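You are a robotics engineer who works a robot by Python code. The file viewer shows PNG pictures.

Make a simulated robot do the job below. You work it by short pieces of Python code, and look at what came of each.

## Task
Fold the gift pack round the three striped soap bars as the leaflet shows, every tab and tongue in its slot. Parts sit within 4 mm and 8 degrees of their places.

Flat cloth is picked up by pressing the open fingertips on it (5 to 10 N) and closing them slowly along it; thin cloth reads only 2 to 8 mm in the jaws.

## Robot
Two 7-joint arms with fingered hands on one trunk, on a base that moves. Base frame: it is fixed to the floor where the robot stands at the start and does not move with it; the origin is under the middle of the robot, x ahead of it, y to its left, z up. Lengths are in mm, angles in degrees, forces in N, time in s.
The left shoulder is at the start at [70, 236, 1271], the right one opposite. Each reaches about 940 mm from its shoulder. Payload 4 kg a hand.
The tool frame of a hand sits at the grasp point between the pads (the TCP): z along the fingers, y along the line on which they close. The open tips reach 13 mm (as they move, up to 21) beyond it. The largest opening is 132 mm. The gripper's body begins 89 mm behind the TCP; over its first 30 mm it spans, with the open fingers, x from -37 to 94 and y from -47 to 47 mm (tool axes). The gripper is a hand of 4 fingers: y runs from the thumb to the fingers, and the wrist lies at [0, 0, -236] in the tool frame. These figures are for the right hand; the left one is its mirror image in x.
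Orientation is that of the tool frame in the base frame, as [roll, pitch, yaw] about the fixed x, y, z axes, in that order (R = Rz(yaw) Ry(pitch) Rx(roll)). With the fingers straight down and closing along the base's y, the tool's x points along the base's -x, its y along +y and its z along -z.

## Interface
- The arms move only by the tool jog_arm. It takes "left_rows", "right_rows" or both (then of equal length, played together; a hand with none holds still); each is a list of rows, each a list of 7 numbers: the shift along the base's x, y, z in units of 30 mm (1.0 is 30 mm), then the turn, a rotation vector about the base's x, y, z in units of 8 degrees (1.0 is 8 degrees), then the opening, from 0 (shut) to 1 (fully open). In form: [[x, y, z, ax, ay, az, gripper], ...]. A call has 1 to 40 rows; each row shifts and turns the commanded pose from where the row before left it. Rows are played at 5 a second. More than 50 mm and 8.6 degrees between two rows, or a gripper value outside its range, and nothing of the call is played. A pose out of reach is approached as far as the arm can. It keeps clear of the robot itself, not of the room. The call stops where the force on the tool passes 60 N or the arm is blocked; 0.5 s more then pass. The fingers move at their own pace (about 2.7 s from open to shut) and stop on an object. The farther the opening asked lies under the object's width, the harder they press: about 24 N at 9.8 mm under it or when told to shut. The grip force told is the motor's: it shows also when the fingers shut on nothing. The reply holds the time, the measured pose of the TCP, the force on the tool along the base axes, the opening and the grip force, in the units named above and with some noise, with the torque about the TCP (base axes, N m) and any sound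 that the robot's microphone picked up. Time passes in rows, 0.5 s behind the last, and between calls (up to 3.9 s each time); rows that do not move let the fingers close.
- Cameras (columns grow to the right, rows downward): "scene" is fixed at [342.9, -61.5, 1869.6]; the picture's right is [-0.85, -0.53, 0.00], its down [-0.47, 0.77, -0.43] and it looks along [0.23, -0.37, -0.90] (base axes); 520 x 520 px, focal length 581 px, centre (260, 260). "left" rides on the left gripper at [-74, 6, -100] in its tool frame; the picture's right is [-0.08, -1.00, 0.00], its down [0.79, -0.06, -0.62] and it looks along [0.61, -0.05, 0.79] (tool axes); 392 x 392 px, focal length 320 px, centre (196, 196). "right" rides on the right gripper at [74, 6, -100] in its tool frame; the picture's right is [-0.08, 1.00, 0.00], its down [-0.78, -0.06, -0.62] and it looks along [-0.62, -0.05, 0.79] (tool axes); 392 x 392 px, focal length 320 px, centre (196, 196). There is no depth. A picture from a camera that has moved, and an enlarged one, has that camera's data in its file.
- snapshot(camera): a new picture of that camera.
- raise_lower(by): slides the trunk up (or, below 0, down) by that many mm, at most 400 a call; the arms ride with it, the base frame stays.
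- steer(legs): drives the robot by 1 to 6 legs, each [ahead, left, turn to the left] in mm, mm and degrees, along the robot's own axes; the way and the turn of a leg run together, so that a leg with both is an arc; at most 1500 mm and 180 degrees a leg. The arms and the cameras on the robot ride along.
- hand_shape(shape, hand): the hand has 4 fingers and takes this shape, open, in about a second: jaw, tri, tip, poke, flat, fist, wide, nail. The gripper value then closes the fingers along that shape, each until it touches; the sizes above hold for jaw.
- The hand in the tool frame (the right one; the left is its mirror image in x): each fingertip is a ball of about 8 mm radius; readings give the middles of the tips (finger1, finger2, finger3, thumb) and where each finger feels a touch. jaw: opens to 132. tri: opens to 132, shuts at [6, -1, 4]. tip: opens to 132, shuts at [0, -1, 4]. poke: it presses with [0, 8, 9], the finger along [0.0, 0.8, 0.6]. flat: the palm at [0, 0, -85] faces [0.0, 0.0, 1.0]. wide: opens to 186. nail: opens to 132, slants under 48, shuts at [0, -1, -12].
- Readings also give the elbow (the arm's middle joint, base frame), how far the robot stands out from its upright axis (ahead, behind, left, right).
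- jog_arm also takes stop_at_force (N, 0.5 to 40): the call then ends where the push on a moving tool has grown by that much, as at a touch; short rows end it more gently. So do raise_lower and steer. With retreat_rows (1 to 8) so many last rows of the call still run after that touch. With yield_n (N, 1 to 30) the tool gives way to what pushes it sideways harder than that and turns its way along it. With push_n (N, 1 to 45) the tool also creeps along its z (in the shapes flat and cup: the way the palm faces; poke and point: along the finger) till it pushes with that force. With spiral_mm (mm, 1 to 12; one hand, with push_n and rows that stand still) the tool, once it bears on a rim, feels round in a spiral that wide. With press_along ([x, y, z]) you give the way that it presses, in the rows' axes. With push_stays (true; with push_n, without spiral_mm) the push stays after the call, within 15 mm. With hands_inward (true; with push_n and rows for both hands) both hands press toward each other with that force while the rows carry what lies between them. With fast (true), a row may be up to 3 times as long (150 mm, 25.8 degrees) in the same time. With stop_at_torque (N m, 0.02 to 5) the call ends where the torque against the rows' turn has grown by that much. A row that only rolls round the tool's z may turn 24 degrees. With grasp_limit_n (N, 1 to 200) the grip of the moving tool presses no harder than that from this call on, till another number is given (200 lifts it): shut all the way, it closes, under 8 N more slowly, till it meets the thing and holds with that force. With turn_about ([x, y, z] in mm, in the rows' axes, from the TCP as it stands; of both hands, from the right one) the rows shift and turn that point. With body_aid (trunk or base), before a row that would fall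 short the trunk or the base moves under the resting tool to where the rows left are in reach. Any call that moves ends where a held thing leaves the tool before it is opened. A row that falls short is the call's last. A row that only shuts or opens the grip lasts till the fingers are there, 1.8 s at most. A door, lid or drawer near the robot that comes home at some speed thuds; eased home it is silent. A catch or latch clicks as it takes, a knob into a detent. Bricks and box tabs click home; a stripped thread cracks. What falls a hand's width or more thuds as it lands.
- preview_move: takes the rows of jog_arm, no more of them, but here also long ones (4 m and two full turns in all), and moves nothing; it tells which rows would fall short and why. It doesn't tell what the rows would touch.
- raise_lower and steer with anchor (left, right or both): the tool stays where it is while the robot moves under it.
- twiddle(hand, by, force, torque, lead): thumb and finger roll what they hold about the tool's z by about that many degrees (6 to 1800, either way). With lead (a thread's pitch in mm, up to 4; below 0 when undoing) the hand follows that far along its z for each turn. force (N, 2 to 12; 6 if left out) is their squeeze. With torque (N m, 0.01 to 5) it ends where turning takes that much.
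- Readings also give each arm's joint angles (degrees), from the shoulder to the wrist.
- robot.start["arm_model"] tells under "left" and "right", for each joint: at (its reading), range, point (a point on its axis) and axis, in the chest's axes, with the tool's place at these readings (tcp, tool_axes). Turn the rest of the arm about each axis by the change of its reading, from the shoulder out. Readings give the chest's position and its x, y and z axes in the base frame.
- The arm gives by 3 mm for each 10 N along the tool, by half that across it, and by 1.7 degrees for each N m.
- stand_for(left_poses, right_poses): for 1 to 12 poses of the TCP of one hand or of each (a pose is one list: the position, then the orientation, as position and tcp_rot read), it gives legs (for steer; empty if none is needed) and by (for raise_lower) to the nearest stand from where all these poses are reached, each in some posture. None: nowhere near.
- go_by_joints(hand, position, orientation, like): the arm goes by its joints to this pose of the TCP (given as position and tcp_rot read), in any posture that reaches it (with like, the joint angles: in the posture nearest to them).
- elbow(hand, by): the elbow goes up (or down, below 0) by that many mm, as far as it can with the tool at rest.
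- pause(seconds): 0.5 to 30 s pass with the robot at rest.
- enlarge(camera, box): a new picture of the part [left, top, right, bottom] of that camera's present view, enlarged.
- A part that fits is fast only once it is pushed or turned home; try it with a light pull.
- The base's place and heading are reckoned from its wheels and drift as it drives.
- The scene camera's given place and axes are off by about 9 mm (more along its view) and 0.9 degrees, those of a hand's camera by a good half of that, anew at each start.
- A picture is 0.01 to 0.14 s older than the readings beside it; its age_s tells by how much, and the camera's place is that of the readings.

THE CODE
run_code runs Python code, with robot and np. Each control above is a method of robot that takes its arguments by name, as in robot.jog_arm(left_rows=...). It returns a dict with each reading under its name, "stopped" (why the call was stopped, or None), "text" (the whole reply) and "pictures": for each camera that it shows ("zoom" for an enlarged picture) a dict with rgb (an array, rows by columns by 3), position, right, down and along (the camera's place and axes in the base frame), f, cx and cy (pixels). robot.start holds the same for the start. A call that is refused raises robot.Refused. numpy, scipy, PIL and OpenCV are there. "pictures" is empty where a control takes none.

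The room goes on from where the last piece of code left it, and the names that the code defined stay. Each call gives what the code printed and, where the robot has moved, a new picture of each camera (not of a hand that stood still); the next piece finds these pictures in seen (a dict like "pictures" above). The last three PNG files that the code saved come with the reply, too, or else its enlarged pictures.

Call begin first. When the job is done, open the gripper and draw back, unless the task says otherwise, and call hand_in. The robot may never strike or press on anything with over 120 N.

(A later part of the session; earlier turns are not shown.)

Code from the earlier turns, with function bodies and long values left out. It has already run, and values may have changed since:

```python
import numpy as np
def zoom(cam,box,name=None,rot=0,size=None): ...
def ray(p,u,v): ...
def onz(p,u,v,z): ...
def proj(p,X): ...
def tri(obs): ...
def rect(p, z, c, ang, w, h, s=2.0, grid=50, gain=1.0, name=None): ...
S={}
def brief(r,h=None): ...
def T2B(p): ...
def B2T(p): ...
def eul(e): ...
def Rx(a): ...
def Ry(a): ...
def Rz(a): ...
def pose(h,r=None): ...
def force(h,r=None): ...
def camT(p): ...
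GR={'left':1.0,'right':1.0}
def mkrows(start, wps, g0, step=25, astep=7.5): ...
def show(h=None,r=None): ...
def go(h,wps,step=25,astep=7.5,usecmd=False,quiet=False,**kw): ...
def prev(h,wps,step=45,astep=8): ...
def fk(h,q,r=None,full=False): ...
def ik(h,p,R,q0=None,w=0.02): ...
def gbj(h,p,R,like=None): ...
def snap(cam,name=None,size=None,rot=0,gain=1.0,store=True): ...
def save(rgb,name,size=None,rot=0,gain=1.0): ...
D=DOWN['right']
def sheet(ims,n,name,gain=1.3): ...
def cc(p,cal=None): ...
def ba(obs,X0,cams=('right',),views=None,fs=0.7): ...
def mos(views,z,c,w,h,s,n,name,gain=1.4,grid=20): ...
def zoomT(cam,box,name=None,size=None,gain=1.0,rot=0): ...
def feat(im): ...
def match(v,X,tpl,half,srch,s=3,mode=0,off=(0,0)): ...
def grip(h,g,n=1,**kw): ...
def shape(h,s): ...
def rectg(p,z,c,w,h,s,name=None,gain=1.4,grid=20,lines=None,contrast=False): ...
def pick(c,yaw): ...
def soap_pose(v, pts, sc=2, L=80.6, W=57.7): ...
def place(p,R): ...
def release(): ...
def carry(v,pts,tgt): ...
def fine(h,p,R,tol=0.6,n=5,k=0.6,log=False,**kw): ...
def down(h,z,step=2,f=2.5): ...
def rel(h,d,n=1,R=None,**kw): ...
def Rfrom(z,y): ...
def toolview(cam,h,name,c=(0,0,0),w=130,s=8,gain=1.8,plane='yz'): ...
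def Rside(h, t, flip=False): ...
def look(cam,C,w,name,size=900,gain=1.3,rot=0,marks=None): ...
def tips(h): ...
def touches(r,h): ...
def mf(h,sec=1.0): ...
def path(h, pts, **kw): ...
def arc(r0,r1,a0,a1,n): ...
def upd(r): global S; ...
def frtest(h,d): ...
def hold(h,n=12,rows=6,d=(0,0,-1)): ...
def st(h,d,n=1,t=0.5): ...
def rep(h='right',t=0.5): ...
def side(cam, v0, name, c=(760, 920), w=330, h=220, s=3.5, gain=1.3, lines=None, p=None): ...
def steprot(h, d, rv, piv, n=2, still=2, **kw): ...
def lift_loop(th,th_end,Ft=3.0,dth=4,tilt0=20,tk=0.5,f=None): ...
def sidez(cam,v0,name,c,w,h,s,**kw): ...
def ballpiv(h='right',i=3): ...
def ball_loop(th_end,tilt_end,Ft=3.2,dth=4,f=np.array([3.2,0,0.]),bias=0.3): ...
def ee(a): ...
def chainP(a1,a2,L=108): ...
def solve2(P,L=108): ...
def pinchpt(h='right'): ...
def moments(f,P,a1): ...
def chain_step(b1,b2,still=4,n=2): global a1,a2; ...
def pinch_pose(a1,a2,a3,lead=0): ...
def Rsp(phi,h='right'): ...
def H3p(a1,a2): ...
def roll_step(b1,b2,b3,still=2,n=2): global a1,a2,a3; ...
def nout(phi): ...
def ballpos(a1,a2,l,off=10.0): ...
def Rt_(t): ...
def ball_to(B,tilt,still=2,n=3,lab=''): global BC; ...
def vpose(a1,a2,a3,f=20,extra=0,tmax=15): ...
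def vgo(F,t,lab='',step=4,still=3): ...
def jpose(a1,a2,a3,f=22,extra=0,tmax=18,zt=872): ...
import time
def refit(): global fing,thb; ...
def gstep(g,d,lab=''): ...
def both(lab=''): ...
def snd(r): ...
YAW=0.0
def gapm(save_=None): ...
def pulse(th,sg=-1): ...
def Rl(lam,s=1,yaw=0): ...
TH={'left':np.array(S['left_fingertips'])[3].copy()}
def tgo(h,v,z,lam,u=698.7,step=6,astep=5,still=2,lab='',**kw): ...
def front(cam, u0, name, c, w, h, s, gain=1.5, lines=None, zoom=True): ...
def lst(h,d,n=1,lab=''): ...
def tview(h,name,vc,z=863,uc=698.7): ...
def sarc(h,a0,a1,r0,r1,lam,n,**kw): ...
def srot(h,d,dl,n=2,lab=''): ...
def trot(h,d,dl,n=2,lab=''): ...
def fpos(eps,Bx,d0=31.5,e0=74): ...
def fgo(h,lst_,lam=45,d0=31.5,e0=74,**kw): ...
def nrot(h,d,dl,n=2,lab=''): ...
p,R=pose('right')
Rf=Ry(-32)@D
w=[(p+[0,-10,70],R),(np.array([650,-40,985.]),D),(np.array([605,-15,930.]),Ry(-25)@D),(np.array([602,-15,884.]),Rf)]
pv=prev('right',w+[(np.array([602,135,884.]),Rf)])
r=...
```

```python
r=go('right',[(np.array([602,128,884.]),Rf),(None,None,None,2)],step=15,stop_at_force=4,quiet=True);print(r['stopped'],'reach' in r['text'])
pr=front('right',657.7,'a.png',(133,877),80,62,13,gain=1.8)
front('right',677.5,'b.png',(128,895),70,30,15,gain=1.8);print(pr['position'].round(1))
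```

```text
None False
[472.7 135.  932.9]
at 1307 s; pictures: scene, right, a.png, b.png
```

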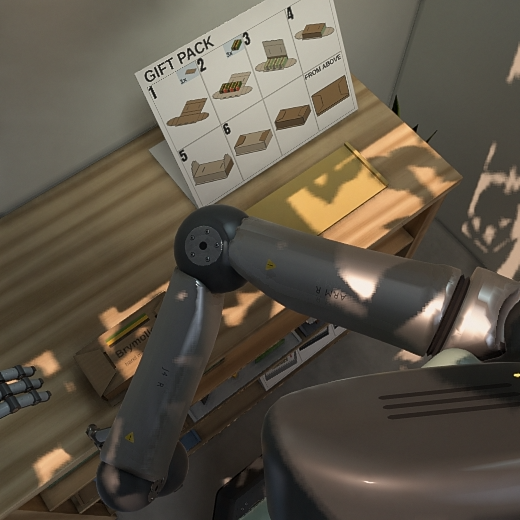

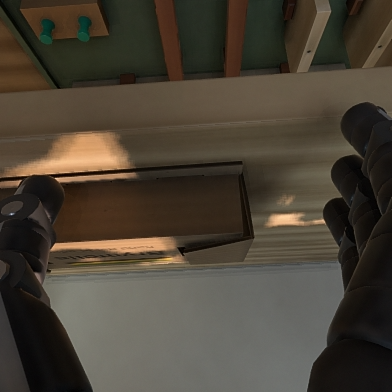

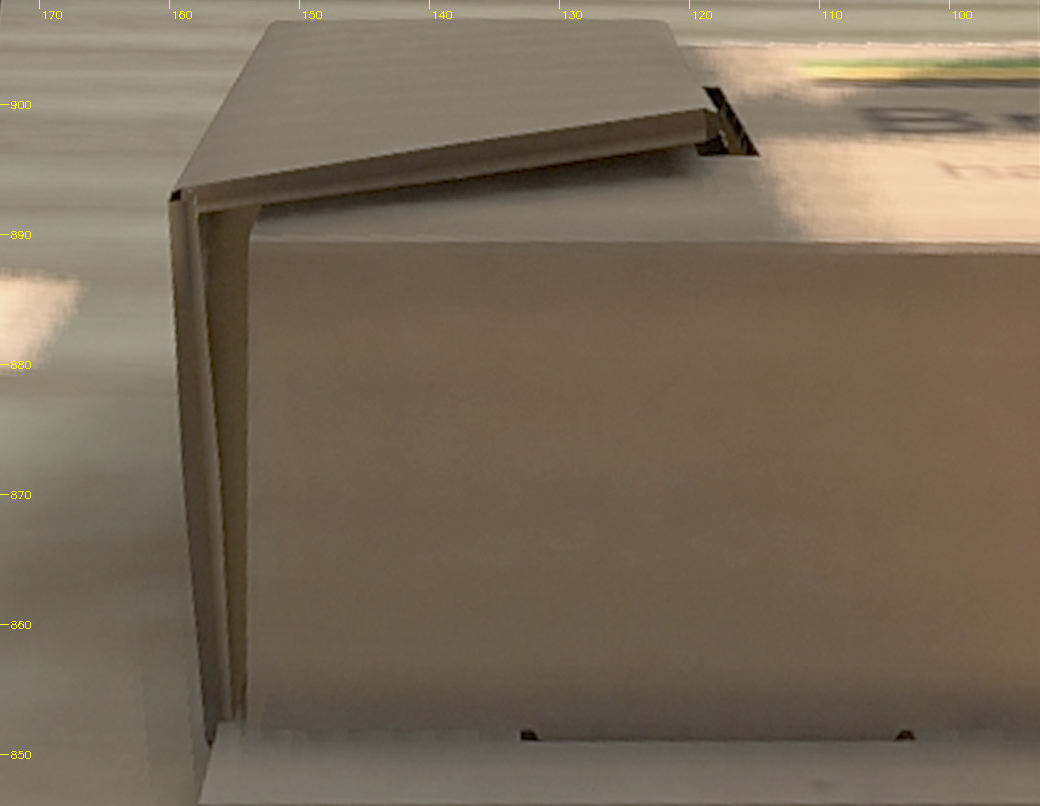

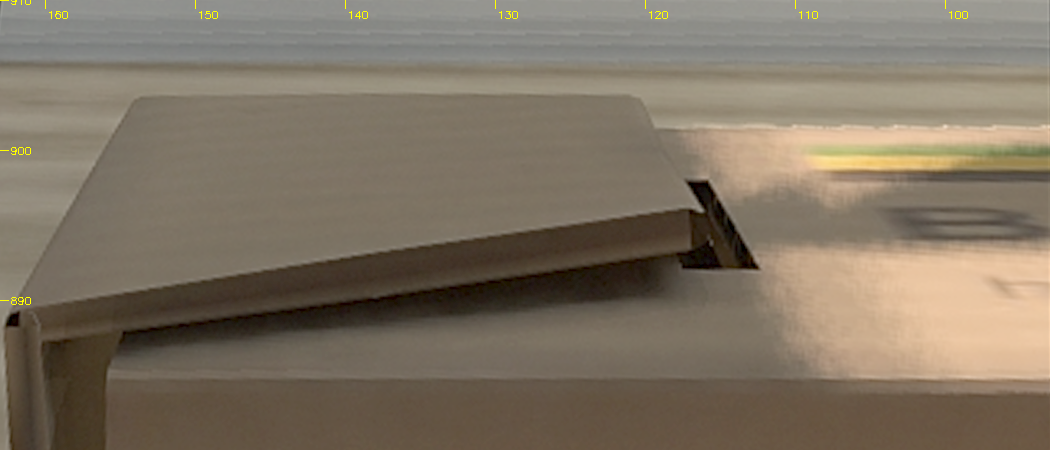

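```python
w=[(np.array([602,-15,890.]),Rf),(np.array([610,-30,950.]),Ry(-22)@D),(np.array([660,-70,985.]),D,0.18),(np.array([700,-110,950.]),Rl(45,-1))]
print(prev('right',w)['text'][:60])
r=go('right',w+[(None,None,None,3)],step=20)
r=go('left',[(np.array([700,230,950.]),Rl(45),0.18),(None,None,None,8)])
upd(robot.pause(seconds=1.5))
for h in ('left','right'): TH[h]=np.array(S[h+'_fingertips'])[3].copy();print(TH[h])
z=zoomT('scene',[40,240,270,470]);rectg(z,853,(690,60),260,130,4.4,'a.png');rectg(z,891,(700,60),260,130,4.4,'b.png')
```

```text
every row is in reach
right fingertips at the last pose, as now bent (base frame): [[616.0, -287.0, 994.0], [638.0, -296.0, 994.0], [659.0, -304.0, 994.0], [604.0, -387.0, 899.0]]
every row is in reach
right fingertips at the last pose, as 
t=1312.4 stopped=None
 right: p=[ 700.8 -111.2  951.3] z=[ 0.001  0.705 -0.71 ] y=[0.006 0.71  0.705] F=[ 1.1 -0.8 -0.1] gap=23.8 gf=0.0 q=[  90   55 -116  108  -29   20   55]
   ["right joints allow a turn about the tool's z of: [120.0, -230.0]"]
t=1315.0 stopped=None
 left: p=[699.6 229.7 948.9] z=[-0.001 -0.707 -0.707] y=[-0.004 -0.707  0.707] F=[0.1 0.1 0. ] gap=22.9 gf=0.0 q=[ 79  69 -99 102 -46  30  37]
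   ["left joints allow a turn about the tool's z of: [220.0, -140.0]"]
[  0.5 -21.9   3.1]
[ -0.1 -21.3   3.3]
at 1317 s; pictures: scene, right, left, a.png, b.png
```

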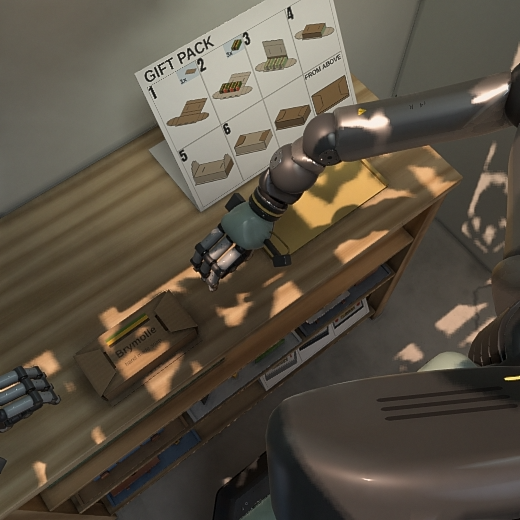

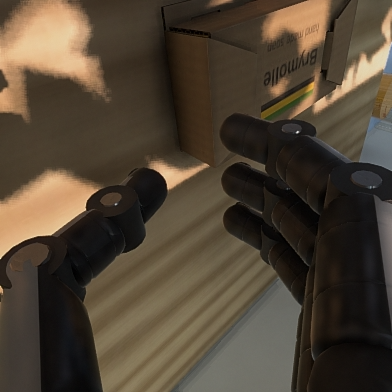

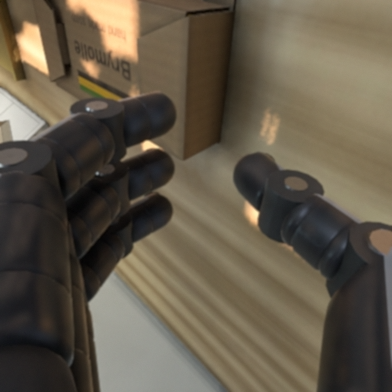

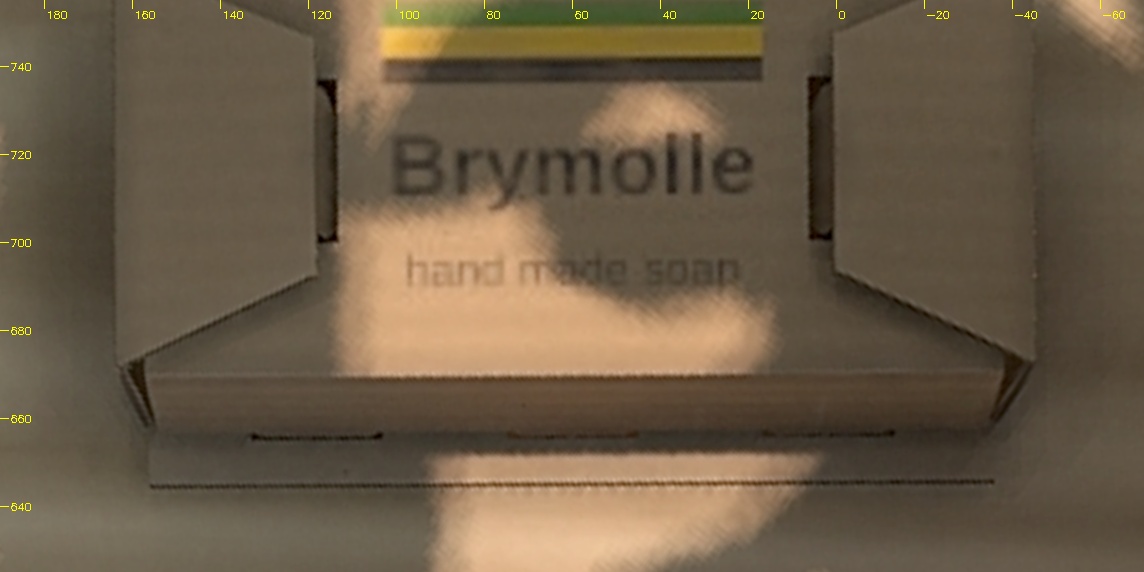

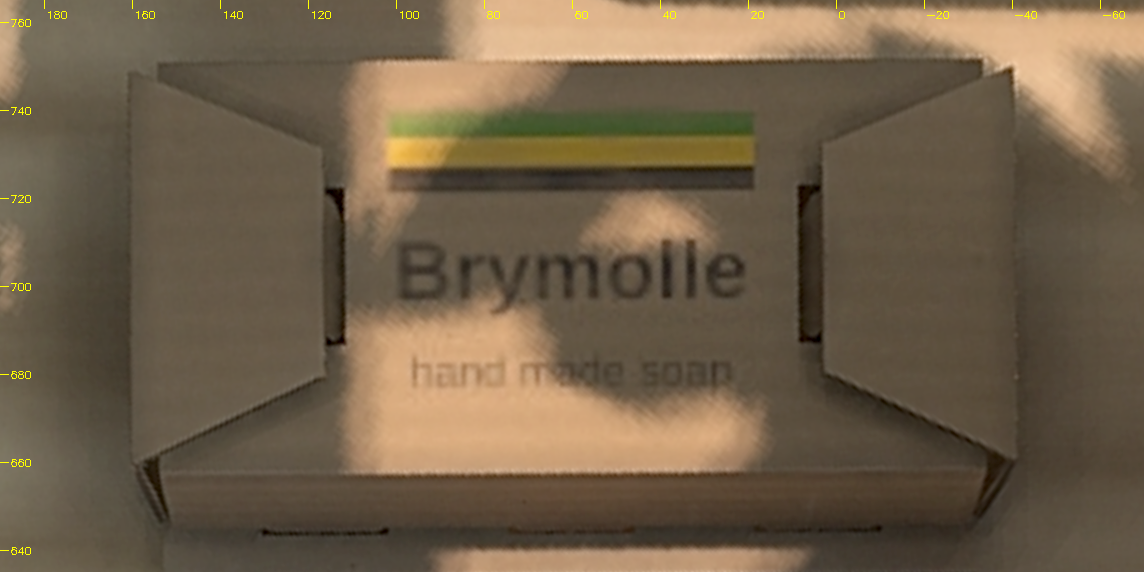

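```python
UC=703.6;VC=60.1
tgo('left',VC+125,900,45,u=UC,step=12);tgo('right',VC-125,900,45,u=UC,step=12)
tgo('left',VC+115,883,45,u=UC,step=5,stop_at_force=3);tgo('right',VC-115,883,45,u=UC,step=5,stop_at_force=3)
def two(dl,dr,n=1,lab=''):
    rl=[float(x) for x in list(T2B(dl)/n/30)+[0,0,0]]+[GR['left']];rr=[float(x) for x in list(T2B(dr)/n/30)+[0,0,0]]+[GR['right']]
    z=[0]*6
    r=upd(robot.jog_arm(left_rows=[rl]*n+[z+[GR['left']]]*3,right_rows=[rr]*n+[z+[GR['right']]]*3))
    fl,fr=B2T(r['left_mean force']),B2T(r['right_mean force'])
    print(lab,'L',tips('left')[3].round(1),fl.round(1),touches(r,'left'),'| R',tips('right')[3].round(1),fr.round(1),touches(r,'right'),r['stopped'] or '',snd(r) or '');return fl,fr
for i in range(9):
    fl,fr=two([0,-1.6,0],[0,1.6,0],2,str(i))
    if min(fl[1],-fr[1])>4.5 or max(fl[1],-fr[1])>7: break
look('right',(680,-15,890),90,'a.png',size=700,gain=1.8)
look('left',(680,135,890),90,'b.png',size=700,gain=1.8)
```

```text
thumb [702.8 182.4 899.7] mid [702.3 152.  927.7] F [ 0.1 -0.5 -0.1] None   
 thumb [703.1 -62.8 902.2] mid [702.8 -33.3 929.7] F [-0.1 -0.2  0. ] None   
 thumb [702.6 176.2 884.2] mid [702.  145.9 912.3] F [-0.  -0.3  0.2] None   
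 thumb [702.4 -56.2 880.3] mid [701.9 -26.8 907.8] F [ 0.  -0.3 -0.3] None   
0 L [702.8 176.1 883.9] [ 0.2 -0.3 -0.1] None | R [703.3 -54.3 879.2] [-0.2 -0.  -0. ] None  
1 L [701.8 173.9 884.6] [ 0.4  0.2 -0.4] None | R [704.2 -52.3 880.4] [ 0.2 -0.3  0.2] None  
2 L [701.3 171.3 883.3] [ 0.2 -0.2 -0.1] None | R [704.3 -50.8 880.3] [-0.1  0.1 -0. ] None  
3 L [701.9 170.6 884.7] [ 0.3 -0.2  0.4] None | R [703.4 -48.7 878.9] [-0.2 -0.1  0.4] None  
4 L [702.4 167.5 885.1] [ 0.2  1.  -0.3] [None, None, None, [702.6, 159.8, 886.3]] | R [703.4 -48.7 880.3] [-0.1 -0.6 -0.2] [None, None, None, [702.2, -39.9, 880.9]]  
5 L [703.9 166.3 884. ] [-1.   1.9 -0.1] [None, None, None, [703.9, 157.9, 883.8]] | R [705.1 -47.3 879.8] [-0.2 -1.3  0.2] [None, None, None, [704.4, -40.2, 879.9]]  
6 L [703.5 165.3 883.5] [-0.   3.2 -0.3] [None, None, None, [703.0, 158.4, 884.7]] | R [704.  -44.5 878.7] [ 0.2 -2.4  0.2] [None, None, None, [703.2, -37.0, 880.9]]  
7 L [703.4 164.5 884.1] [0.1 5.6 0.9] [None, None, None, [702.8, 156.6, 884.1]] | R [704. -44. 879.] [-0.2 -5.1  0.8] [None, None, None, [703.3, -36.4, 879.7]]
at 1333 s; pictures: scene, right, left, a.png, b.png
```

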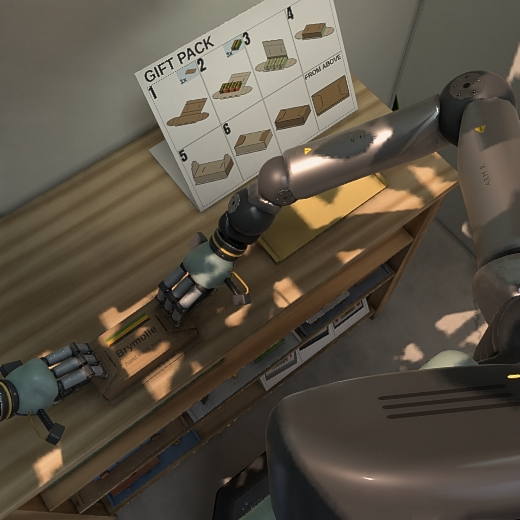

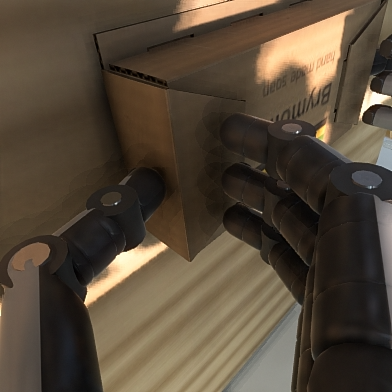

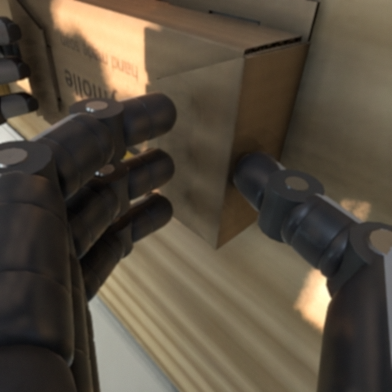

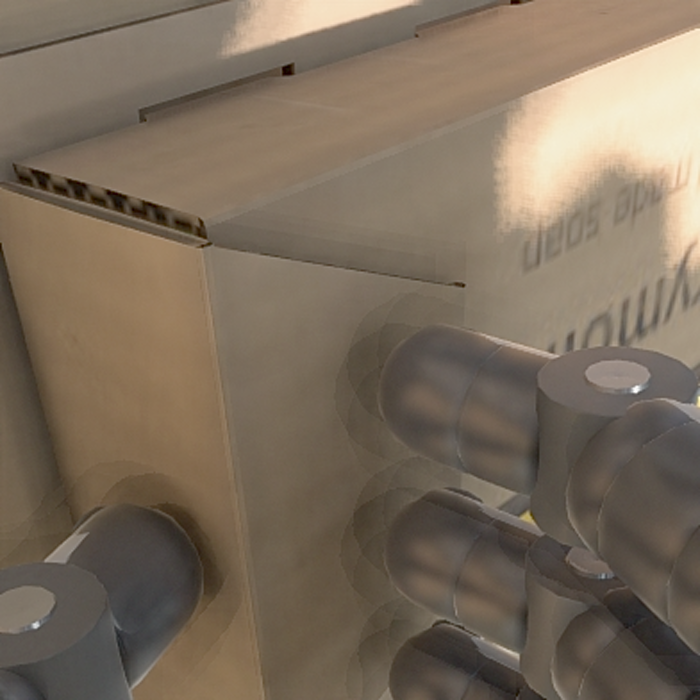

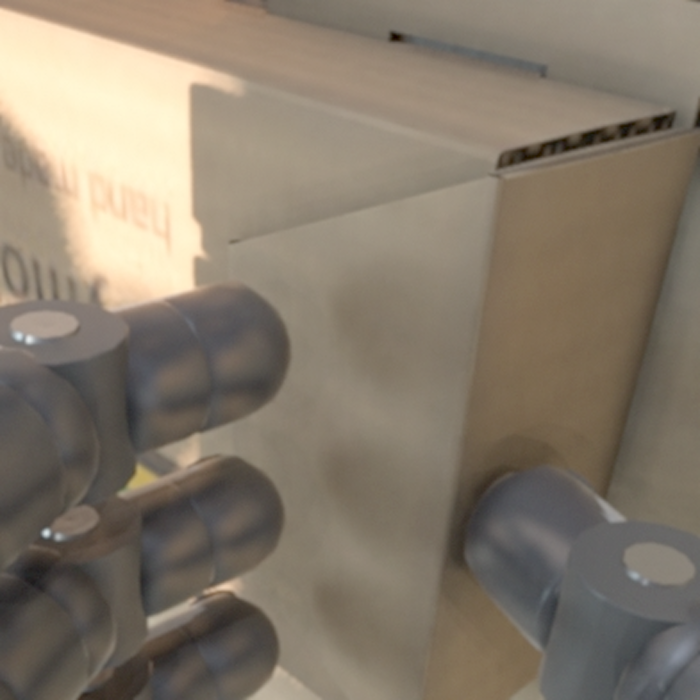

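```python
r=upd(robot.pause(seconds=8));print(B2T(r['left_mean force']).round(1),B2T(r['right_mean force']).round(1),snd(r))
for i in range(6):
    fl,fr=two([0,1.6,0],[0,-1.6,0],2,str(i))
two([0,25,25],[0,-25,25],4)
z=zoomT('scene',[40,240,270,470]);rectg(z,891,(700,60),260,130,4.4,'c.png')
look('right',(680,-15,890),90,'a.png',size=700,gain=1.8)
look('left',(680,135,890),90,'b.png',size=700,gain=1.8)
```

```text
[-0.5  5.9  0.9] [-0.1 -5.1 -0.4] []
0 L [704.1 164.2 884.5] [-0.2  4.5 -0.1] [None, None, None, [703.1, 156.8, 884.3]] | R [703.6 -44.1 880.7] [-0.4 -4.8 -1.7] [None, None, None, [703.5, -35.5, 880.4]]  
1 L [702.6 164.1 885.2] [ 0.1  2.  -0.2] [None, None, None, [703.2, 157.2, 884.9]] | R [703.3 -46.4 880.1] [ 0.6 -2.8 -1.3] [None, None, None, [703.1, -37.6, 880.8]]  
2 L [703.1 169.  884.8] [0.5 0.8 0. ] [None, None, None, [702.4, 161.2, 884.8]] | R [703.5 -48.3 880.3] [ 0.1 -1.5 -0.6] [None, None, None, [702.2, -40.0, 881.4]]  
3 L [701.7 171.8 883.8] [0.1 0.5 0.1] None | R [702.7 -49.1 880.7] [ 0.3 -0.1 -0.1] None  
4 L [704.  171.8 883.7] [-0.1 -0.3 -0.2] None | R [703.5 -49.6 880.7] [-0.1  0.  -0.3] None  
5 L [702.9 173.5 883.8] [ 0.1 -0.2  0.1] None | R [703.9 -52.  879.9] [-0.4 -0.2  0.1] None  
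 L [702.2 198.7 909.8] [-0.2 -0.2 -0.1] None | R [703.9 -78.7 904.7] [-0.2  0.1 -0.1] None
at 1350 s; pictures: scene, right, left, c.png, a.png, b.png
```

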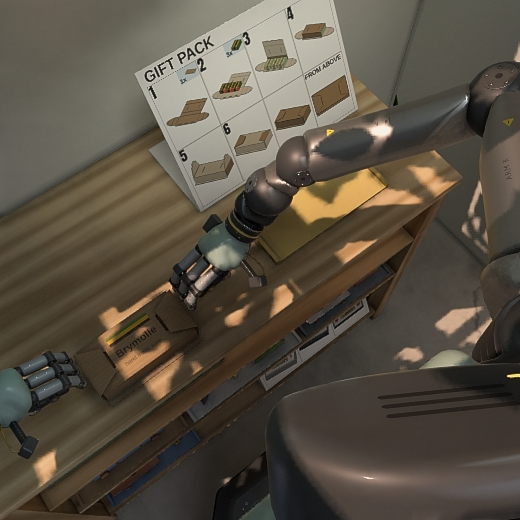

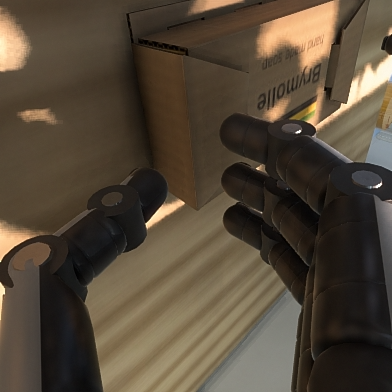

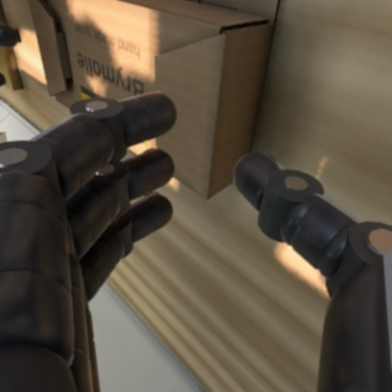

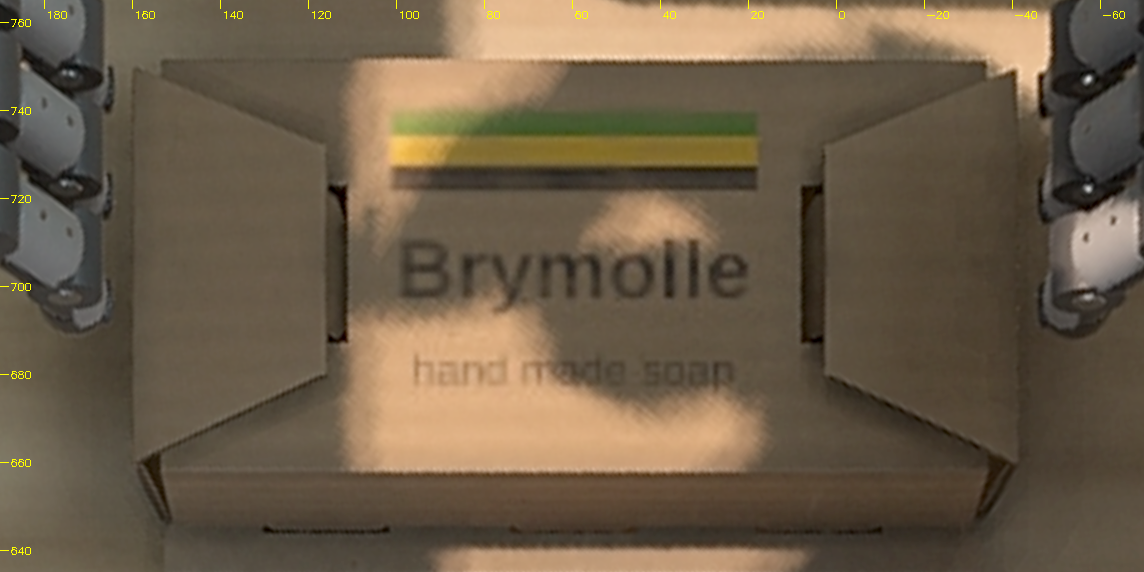

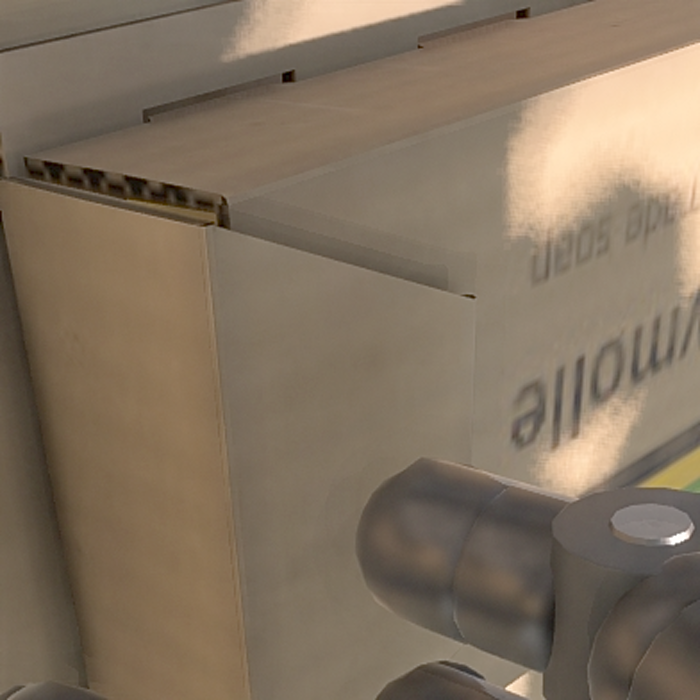

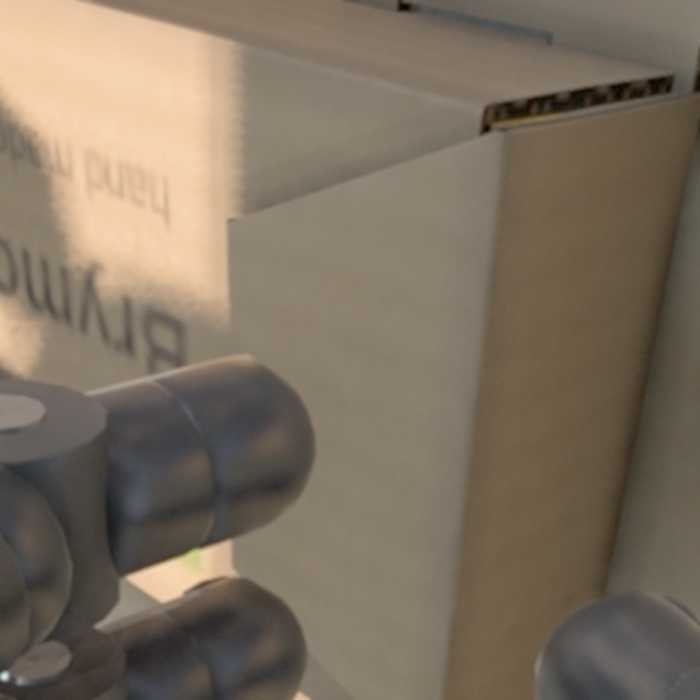

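```python
tgo('left',VC+113,884,45,u=UC,step=8,stop_at_force=3);tgo('right',VC-113,884,45,u=UC,step=8,stop_at_force=3)
for i in range(9):
    fl,fr=two([0,-1.6,0],[0,1.6,0],2,str(i))
    if min(fl[1],-fr[1])>5 or max(fl[1],-fr[1])>7.5: break
look('right',(703,114,893),70,'a.png',size=700,gain=1.8)
look('left',(703,6,893),70,'b.png',size=700,gain=1.8)
t0=time.time()
for k in range(3):
    r=upd(robot.pause(seconds=30));print(B2T(r['left_mean force']).round(2),B2T(r['right_mean force']).round(2),snd(r),round(time.time()-t0))
```

```text
thumb [704.6 174.5 883.3] mid [705.1 144.  912.2] F [ 0.  -0.5  0.1] None   
 thumb [702.4 -50.8 883.1] mid [701.8 -21.8 910.7] F [ 0.  -0.4  0.1] None   
0 L [702.6 171.5 883.2] [-0.3  0.4  0.2] None | R [703.8 -49.8 883. ] [-0.1  0.  -0. ] None  
1 L [702.6 170.7 882.1] [ 0.2 -0.2  0.1] None | R [704.1 -48.4 883.3] [ 0.1 -0.   0.1] [None, None, None, [703.8, -38.7, 883.9]]  
2 L [703.7 169.  881.2] [-0.2  0.8  0.1] [None, None, None, [704.1, 160.5, 883.3]] | R [703.4 -48.5 882.9] [ 0.2 -1.2 -0.4] [None, None, None, [702.9, -39.1, 884.6]]  
3 L [703.6 168.3 881. ] [-0.4  1.6  0.5] [None, None, None, [703.6, 160.4, 882.5]] | R [705.1 -45.8 883.2] [-0.3 -1.6 -0.6] [None, None, None, [705.1, -38.3, 882.8]]  
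4 L [704.8 165.5 881.5] [-0.7  4.3  1.5] [None, None, None, [705.1, 157.0, 882.4]] | R [703.7 -43.9 882.5] [ 0.1 -4.8 -0.2] [None, None, None, [703.7, -36.1, 882.3]]  
5 L [704.9 164.4 883.6] [0.6 4.9 0.5] [None, None, None, [705.0, 156.5, 882.1]] | R [703.8 -43.7 883.2] [-0.3 -5.7 -0.6] [None, None, None, [704.1, -37.2, 883.7]]  
6 L [703.8 165.5 881.3] [0.9 9.2 1. ] [None, None, None, [704.1, 159.0, 881.6]] | R [704.  -43.1 882.8] [ -0.6 -10.6   1. ] [None, None, None, [703.5, -35.9, 883.2]]  
[0.12 9.95 0.  ] [  0.07 -10.28  -0.02] [] 34
[-0.06 10.08  0.17] [  0.08 -10.08   0.05] [] 68
[-0.11 10.03  0.17] [  0.06 -10.05   0.07] [] 102
at 1452 s; pictures: scene, right, left, a.png, b.png
```

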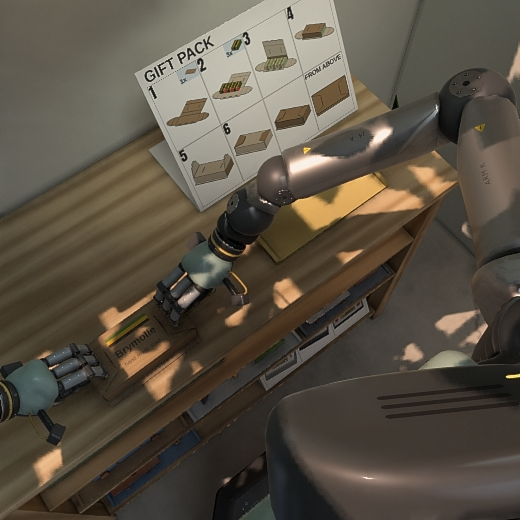

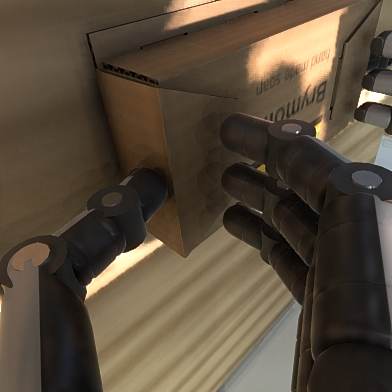

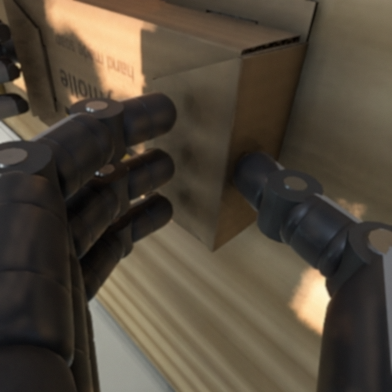

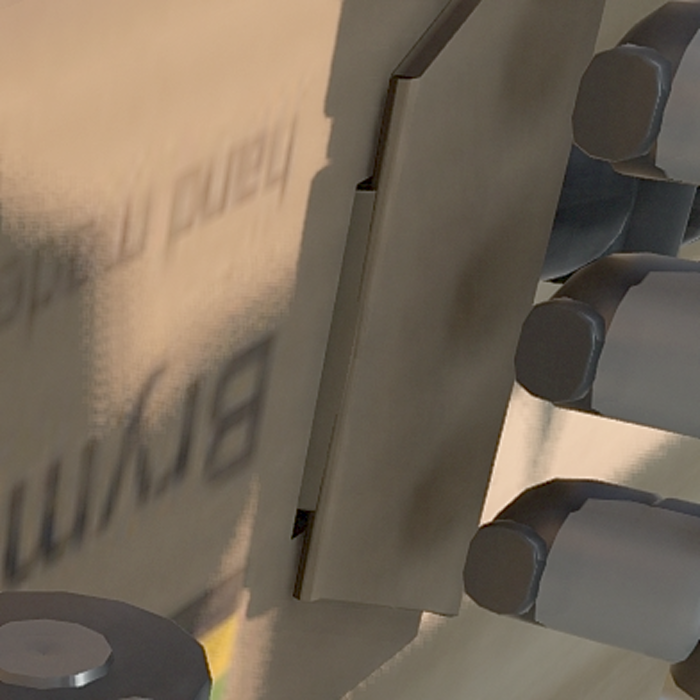

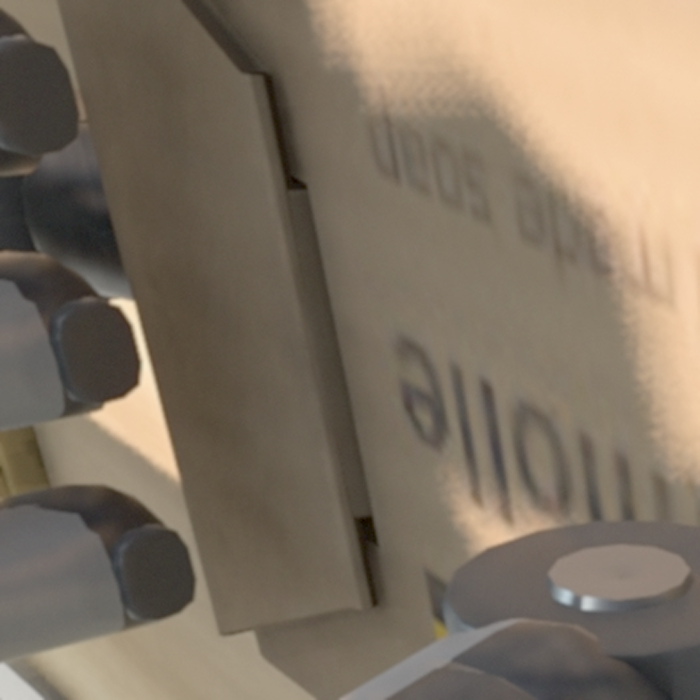

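```python
for i in range(6):
    fl,fr=two([0,2,0],[0,-2,0],2,str(i))
look('right',(703,114,893),70,'a.png',size=700,gain=1.8)
look('left',(703,6,893),70,'b.png',size=700,gain=1.8)
two([0,25,25],[0,-25,25],4)
z=zoomT('scene',[40,240,270,470]);rectg(z,891,(700,60),260,130,4.4,'c.png')
```

```text
0 L [703.2 166.1 883. ] [-0.   6.9 -1.1] [None, None, None, [702.7, 159.0, 882.2]] | R [703.5 -43.6 884.7] [ 0.1 -6.8 -0.6] [None, None, None, [704.7, -36.6, 885.0]]  
1 L [703.1 166.4 883. ] [-0.1  3.9 -0.3] [None, None, None, [703.6, 158.2, 883.7]] | R [703.4 -44.4 885.2] [ 0.4 -4.2 -0.2] [None, None, None, [704.4, -36.8, 884.0]]  
2 L [702.3 166.7 882.9] [ 0.4  1.  -0.4] [None, None, None, [702.5, 159.0, 883.3]] | R [704.1 -44.2 882.9] [-0.6 -1.6 -0.6] [None, None, None, [704.8, -35.7, 883.5]]  
3 L [702.  168.  882.6] [0.3 1.2 0.1] [None, None, None, [701.9, 159.1, 882.5]] | R [704.8 -47.7 884.4] [-0.2 -0.7 -0.3] [None, None, None, [704.4, -40.1, 884.0]]  
4 L [703.7 170.2 883.4] [ 0.   0.6 -0.3] [None, None, None, [704.2, 162.0, 884.0]] | R [703.7 -49.4 883.2] [-0.3 -0.3  0.2] None  
5 L [703.1 170.4 880.9] [0.  0.  0.3] None | R [703.2 -50.7 883. ] [-0.1 -0.2 -0.1] None  
 L [704.6 197.3 905.8] [-0.1  0.1 -0.2] None | R [704.3 -76.1 908.2] [ 0.3 -0.2 -0.2] None
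at 1461 s; pictures: scene, right, left, a.png, b.png, c.png
```

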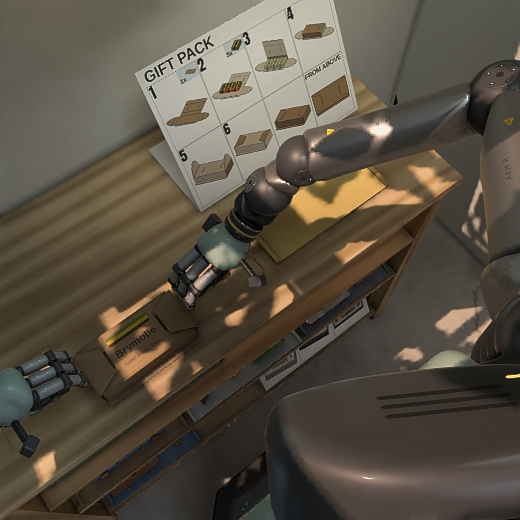

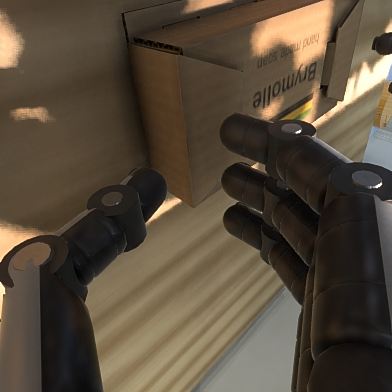

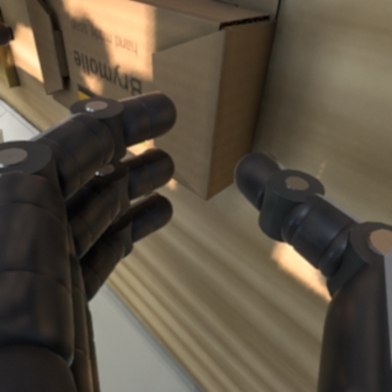

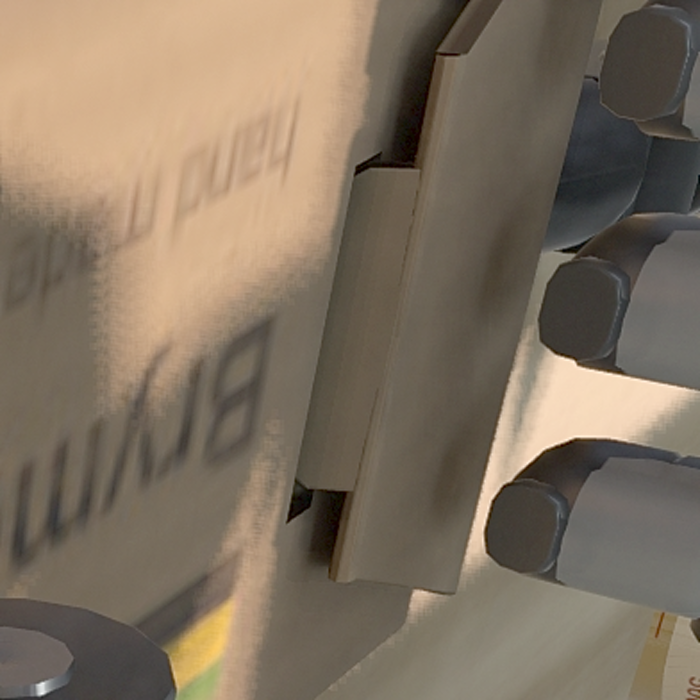

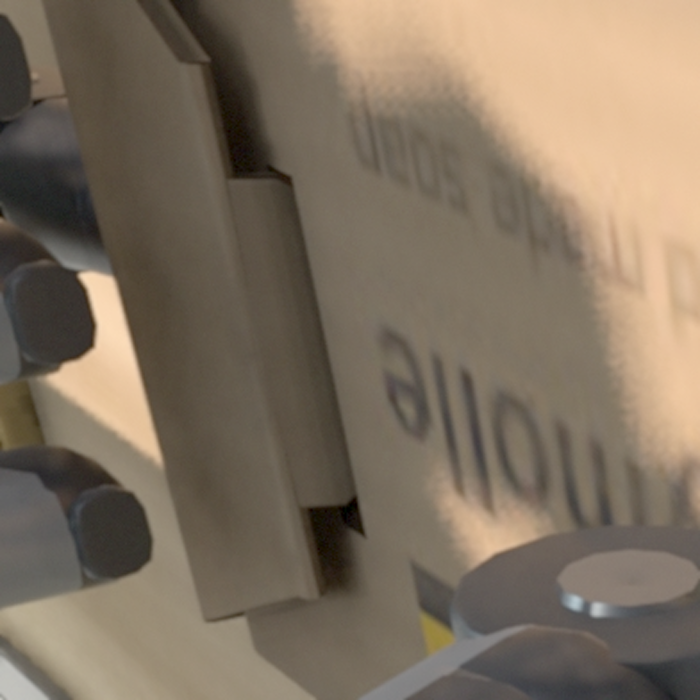

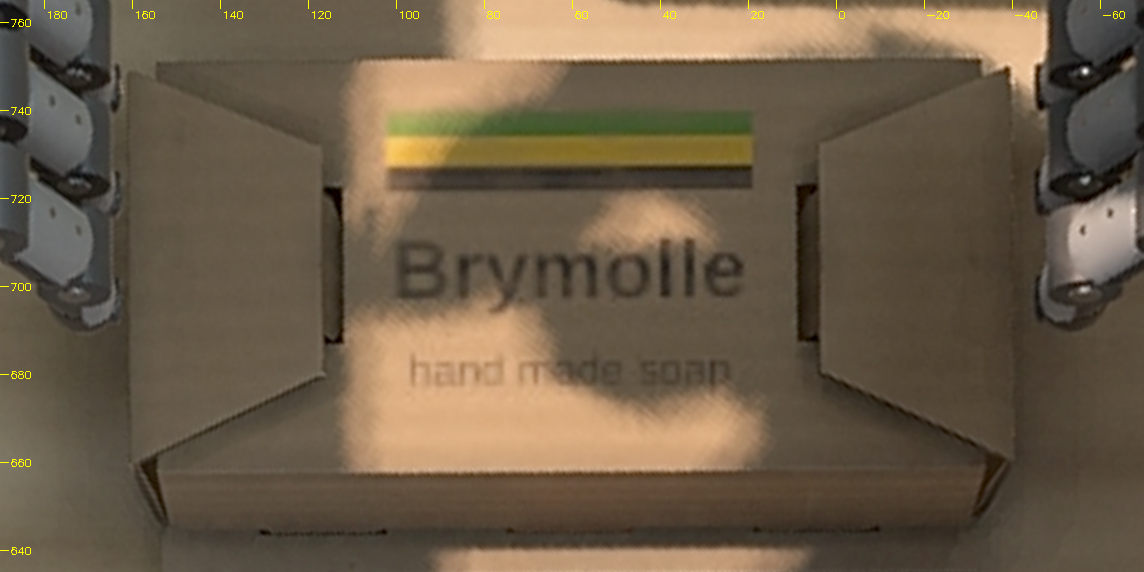

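```python
VC=60.5
r=go('left',[(np.array([690,300,990.]),Rl(30))],quiet=True)
r=go('right',[(np.array([690,-60,960.]),Rl(20,-1),0.9),(np.array([680,-2,930.]),D),(None,None,None,6)],step=15,quiet=True);print(r['stopped'],tips('right').round(0))
p=look('right',(703,5,892),55,'tmp.jpg');print(cc(p)['position'].round(1));rectg(p,891,(703,5),30,60,16,'a.png',gain=2.0,grid=5)
r=go('right',[(np.array([680,109,930.]),D),(None,None,None,3)],step=15,quiet=True);print(r['stopped'])
p=look('right',(703,116,892),55,'tmp.jpg');print(cc(p)['position'].round(1));rectg(p,891,(703,116),30,60,16,'b.png',gain=2.0,grid=5)
```

```text
None [[658.  67. 926.]
 [681.  67. 925.]
 [704.  66. 925.]
 [681. -70. 927.]]
[ 598.4    5.  1038.7]
None
[ 596.6  118.1 1037.7]
at 1468 s; pictures: scene, right, left, a.png, b.png
```

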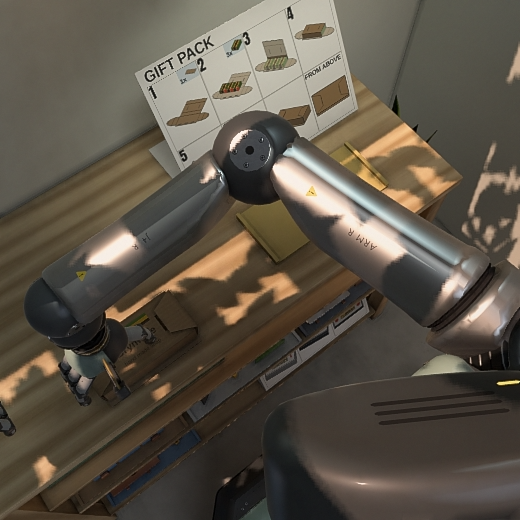

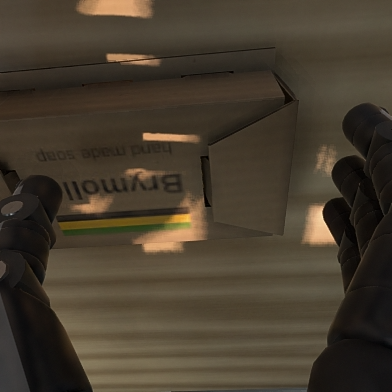

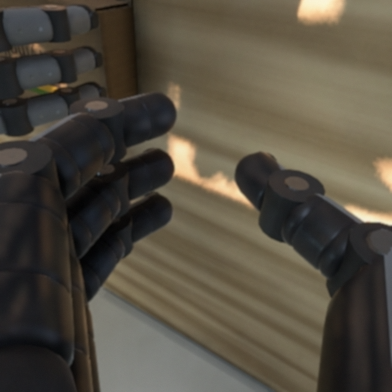

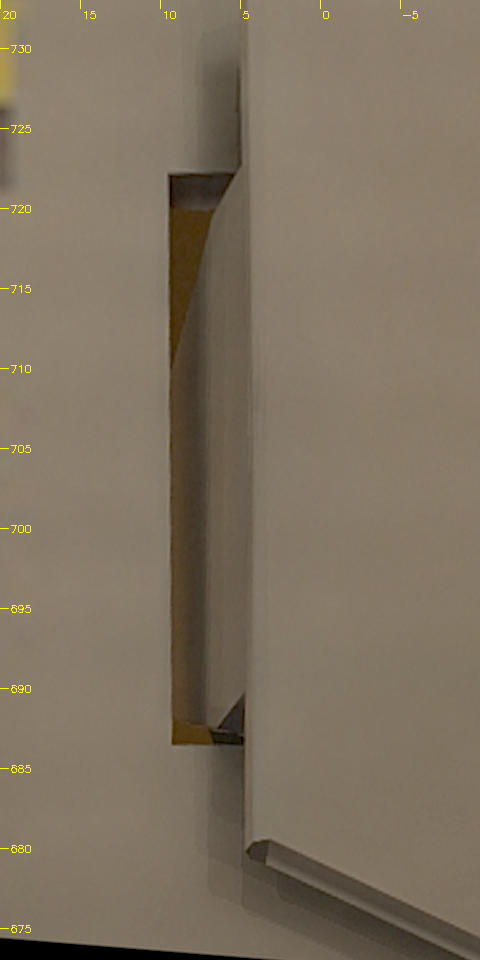

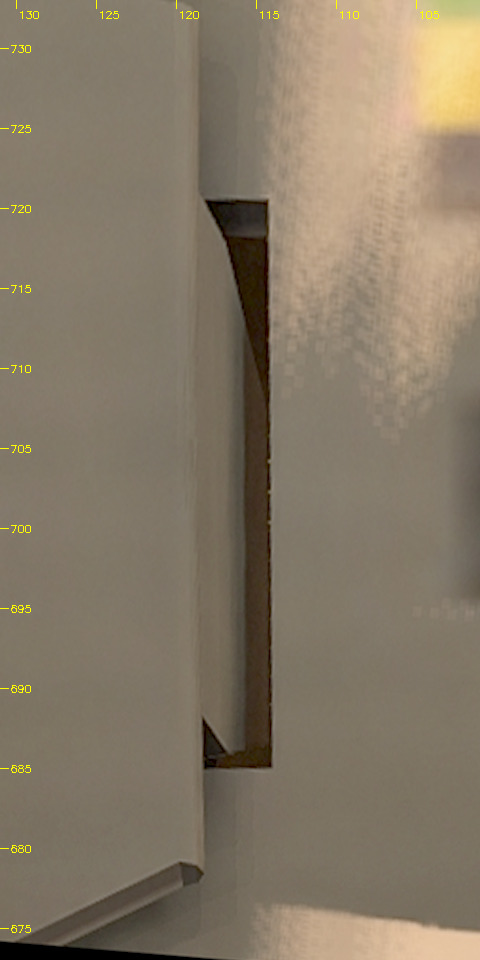

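```python
r=go('right',[(np.array([690,20,945.]),D,0.5),(np.array([703,-45,945.]),Rl(12,-1)),(None,None,None,6)],step=15,quiet=True);print(r['stopped'])
R=Rt_(0.3)
r=go('left',[(np.array([702,220,1000.]),R,0.9),(np.array([702.5,122,985.]),R),(np.array([702.5,122,925.]),R),(None,None,None,3)],quiet=True);print(r['stopped'],'reach' in r['text'])
r=go('left',[(np.array([702.5,122,874.5]),R),(None,None,None,2)],step=8,quiet=True,stop_at_force=4);print(r['stopped']);fine('left',[702.5,122,874.5],R,tol=1.0,n=2)
r=grip('left',0.5,9,grasp_limit_n=5);r=grip('left',0.5,3,grasp_limit_n=10);both()
FG={'right':np.array(S['right_fingertips'])[:3].mean(0)};TH['right']=np.array(S['right_fingertips'])[3].copy();print(FG,TH)
def fg(h,x,z,lam,step=5,astep=4,still=3,lab='',**kw):
    s=1 if h=='left' else -1;R=Rl(lam,s,YAW)
    r=go(h,[(np.array([UC,VC+s*(96.3-x),z])-R@FG[h],R),(None,None,None,still)],step=step,astep=astep,quiet=True,**kw)
    f=B2T(r.get(h+'_mean force',r[h+'_force']));t=tips(h);X=lambda p:[round(96.3-s*(p[1]-VC),1),round(p[2],1)]
    print(lab,'fing',X(t[1]),'thumb',X(t[3]),'F',f.round(1),[None if a is None else X(a) for a in touches(r,h) or []],r['stopped'] or '','REACH' if 'reach' in r['text'] else '',snd(r) or '');return f
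fg('right',58,915,12,step=10)
fg('right',57,903,12,step=3,stop_at_force=3)
look('right',(690,-5,895),100,'a.png',size=800,gain=1.7)
```

```text
None
None False
None
 L [650.8 145.4 868.8] [ 1.   0.3 -0.2] [[656.9, 145.0, 868.9], [657.5, 122.2, 869.1], [657.1, 99.2, 869.9], [752.8, 121.4, 889.3]] 
   R [[702.5, -7.4, 948.5], [702.6, -89.7, 931.8]] [-0.   0.2 -0.1] None 
{'right': array([-0.06666667, 40.63333333,  4.93333333])} {'left': array([  0.5, -21.9,   3.1]), 'right': array([  0.1, -44.2,   4.1])}
 fing [np.float64(57.7), np.float64(915.2)] thumb [np.float64(-24.5), np.float64(897.9)] F [-0.1  0.3  0.3] []   
 fing [np.float64(56.7), np.float64(904.4)] thumb [np.float64(-25.7), np.float64(888.3)] F [ 0.  -0.1 -0.3] []
at 1487 s; pictures: scene, right, left, a.png
```

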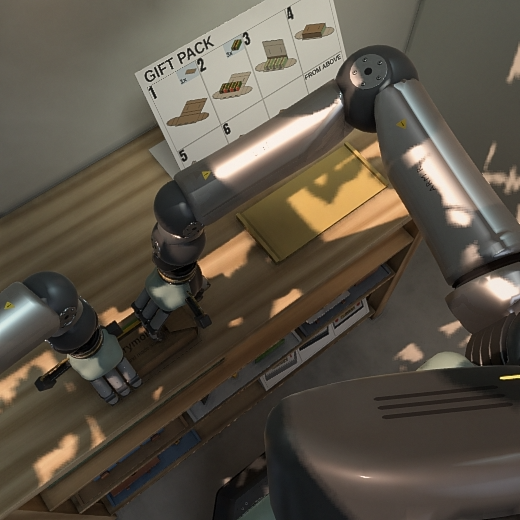

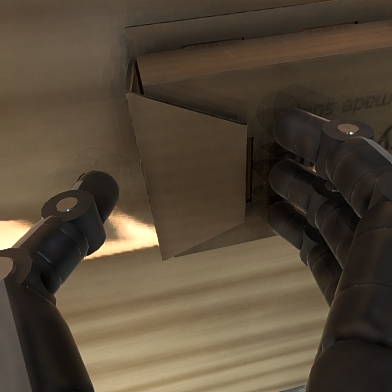

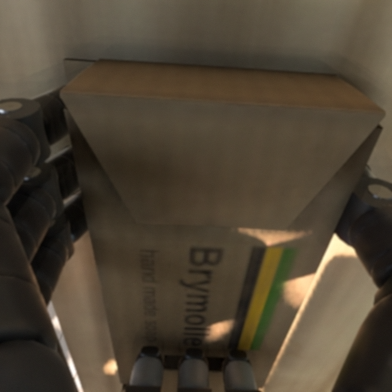

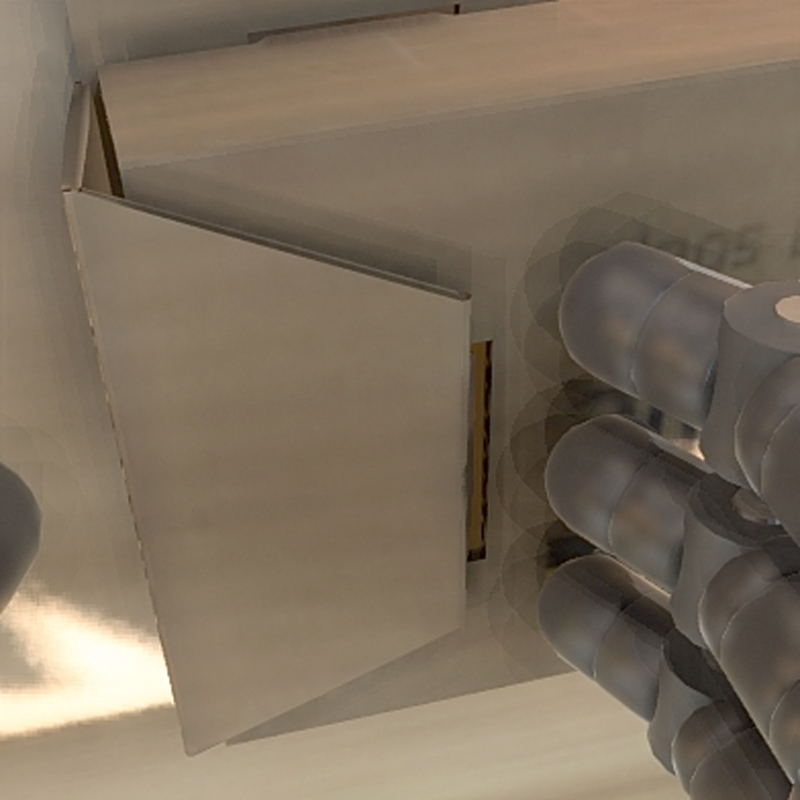

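```python
z=zoomT('scene',[40,240,270,470]);rectg(z,891,(700,60),260,130,4.4,'b.png')
```

```text
at 1487 s; pictures: b.png
```

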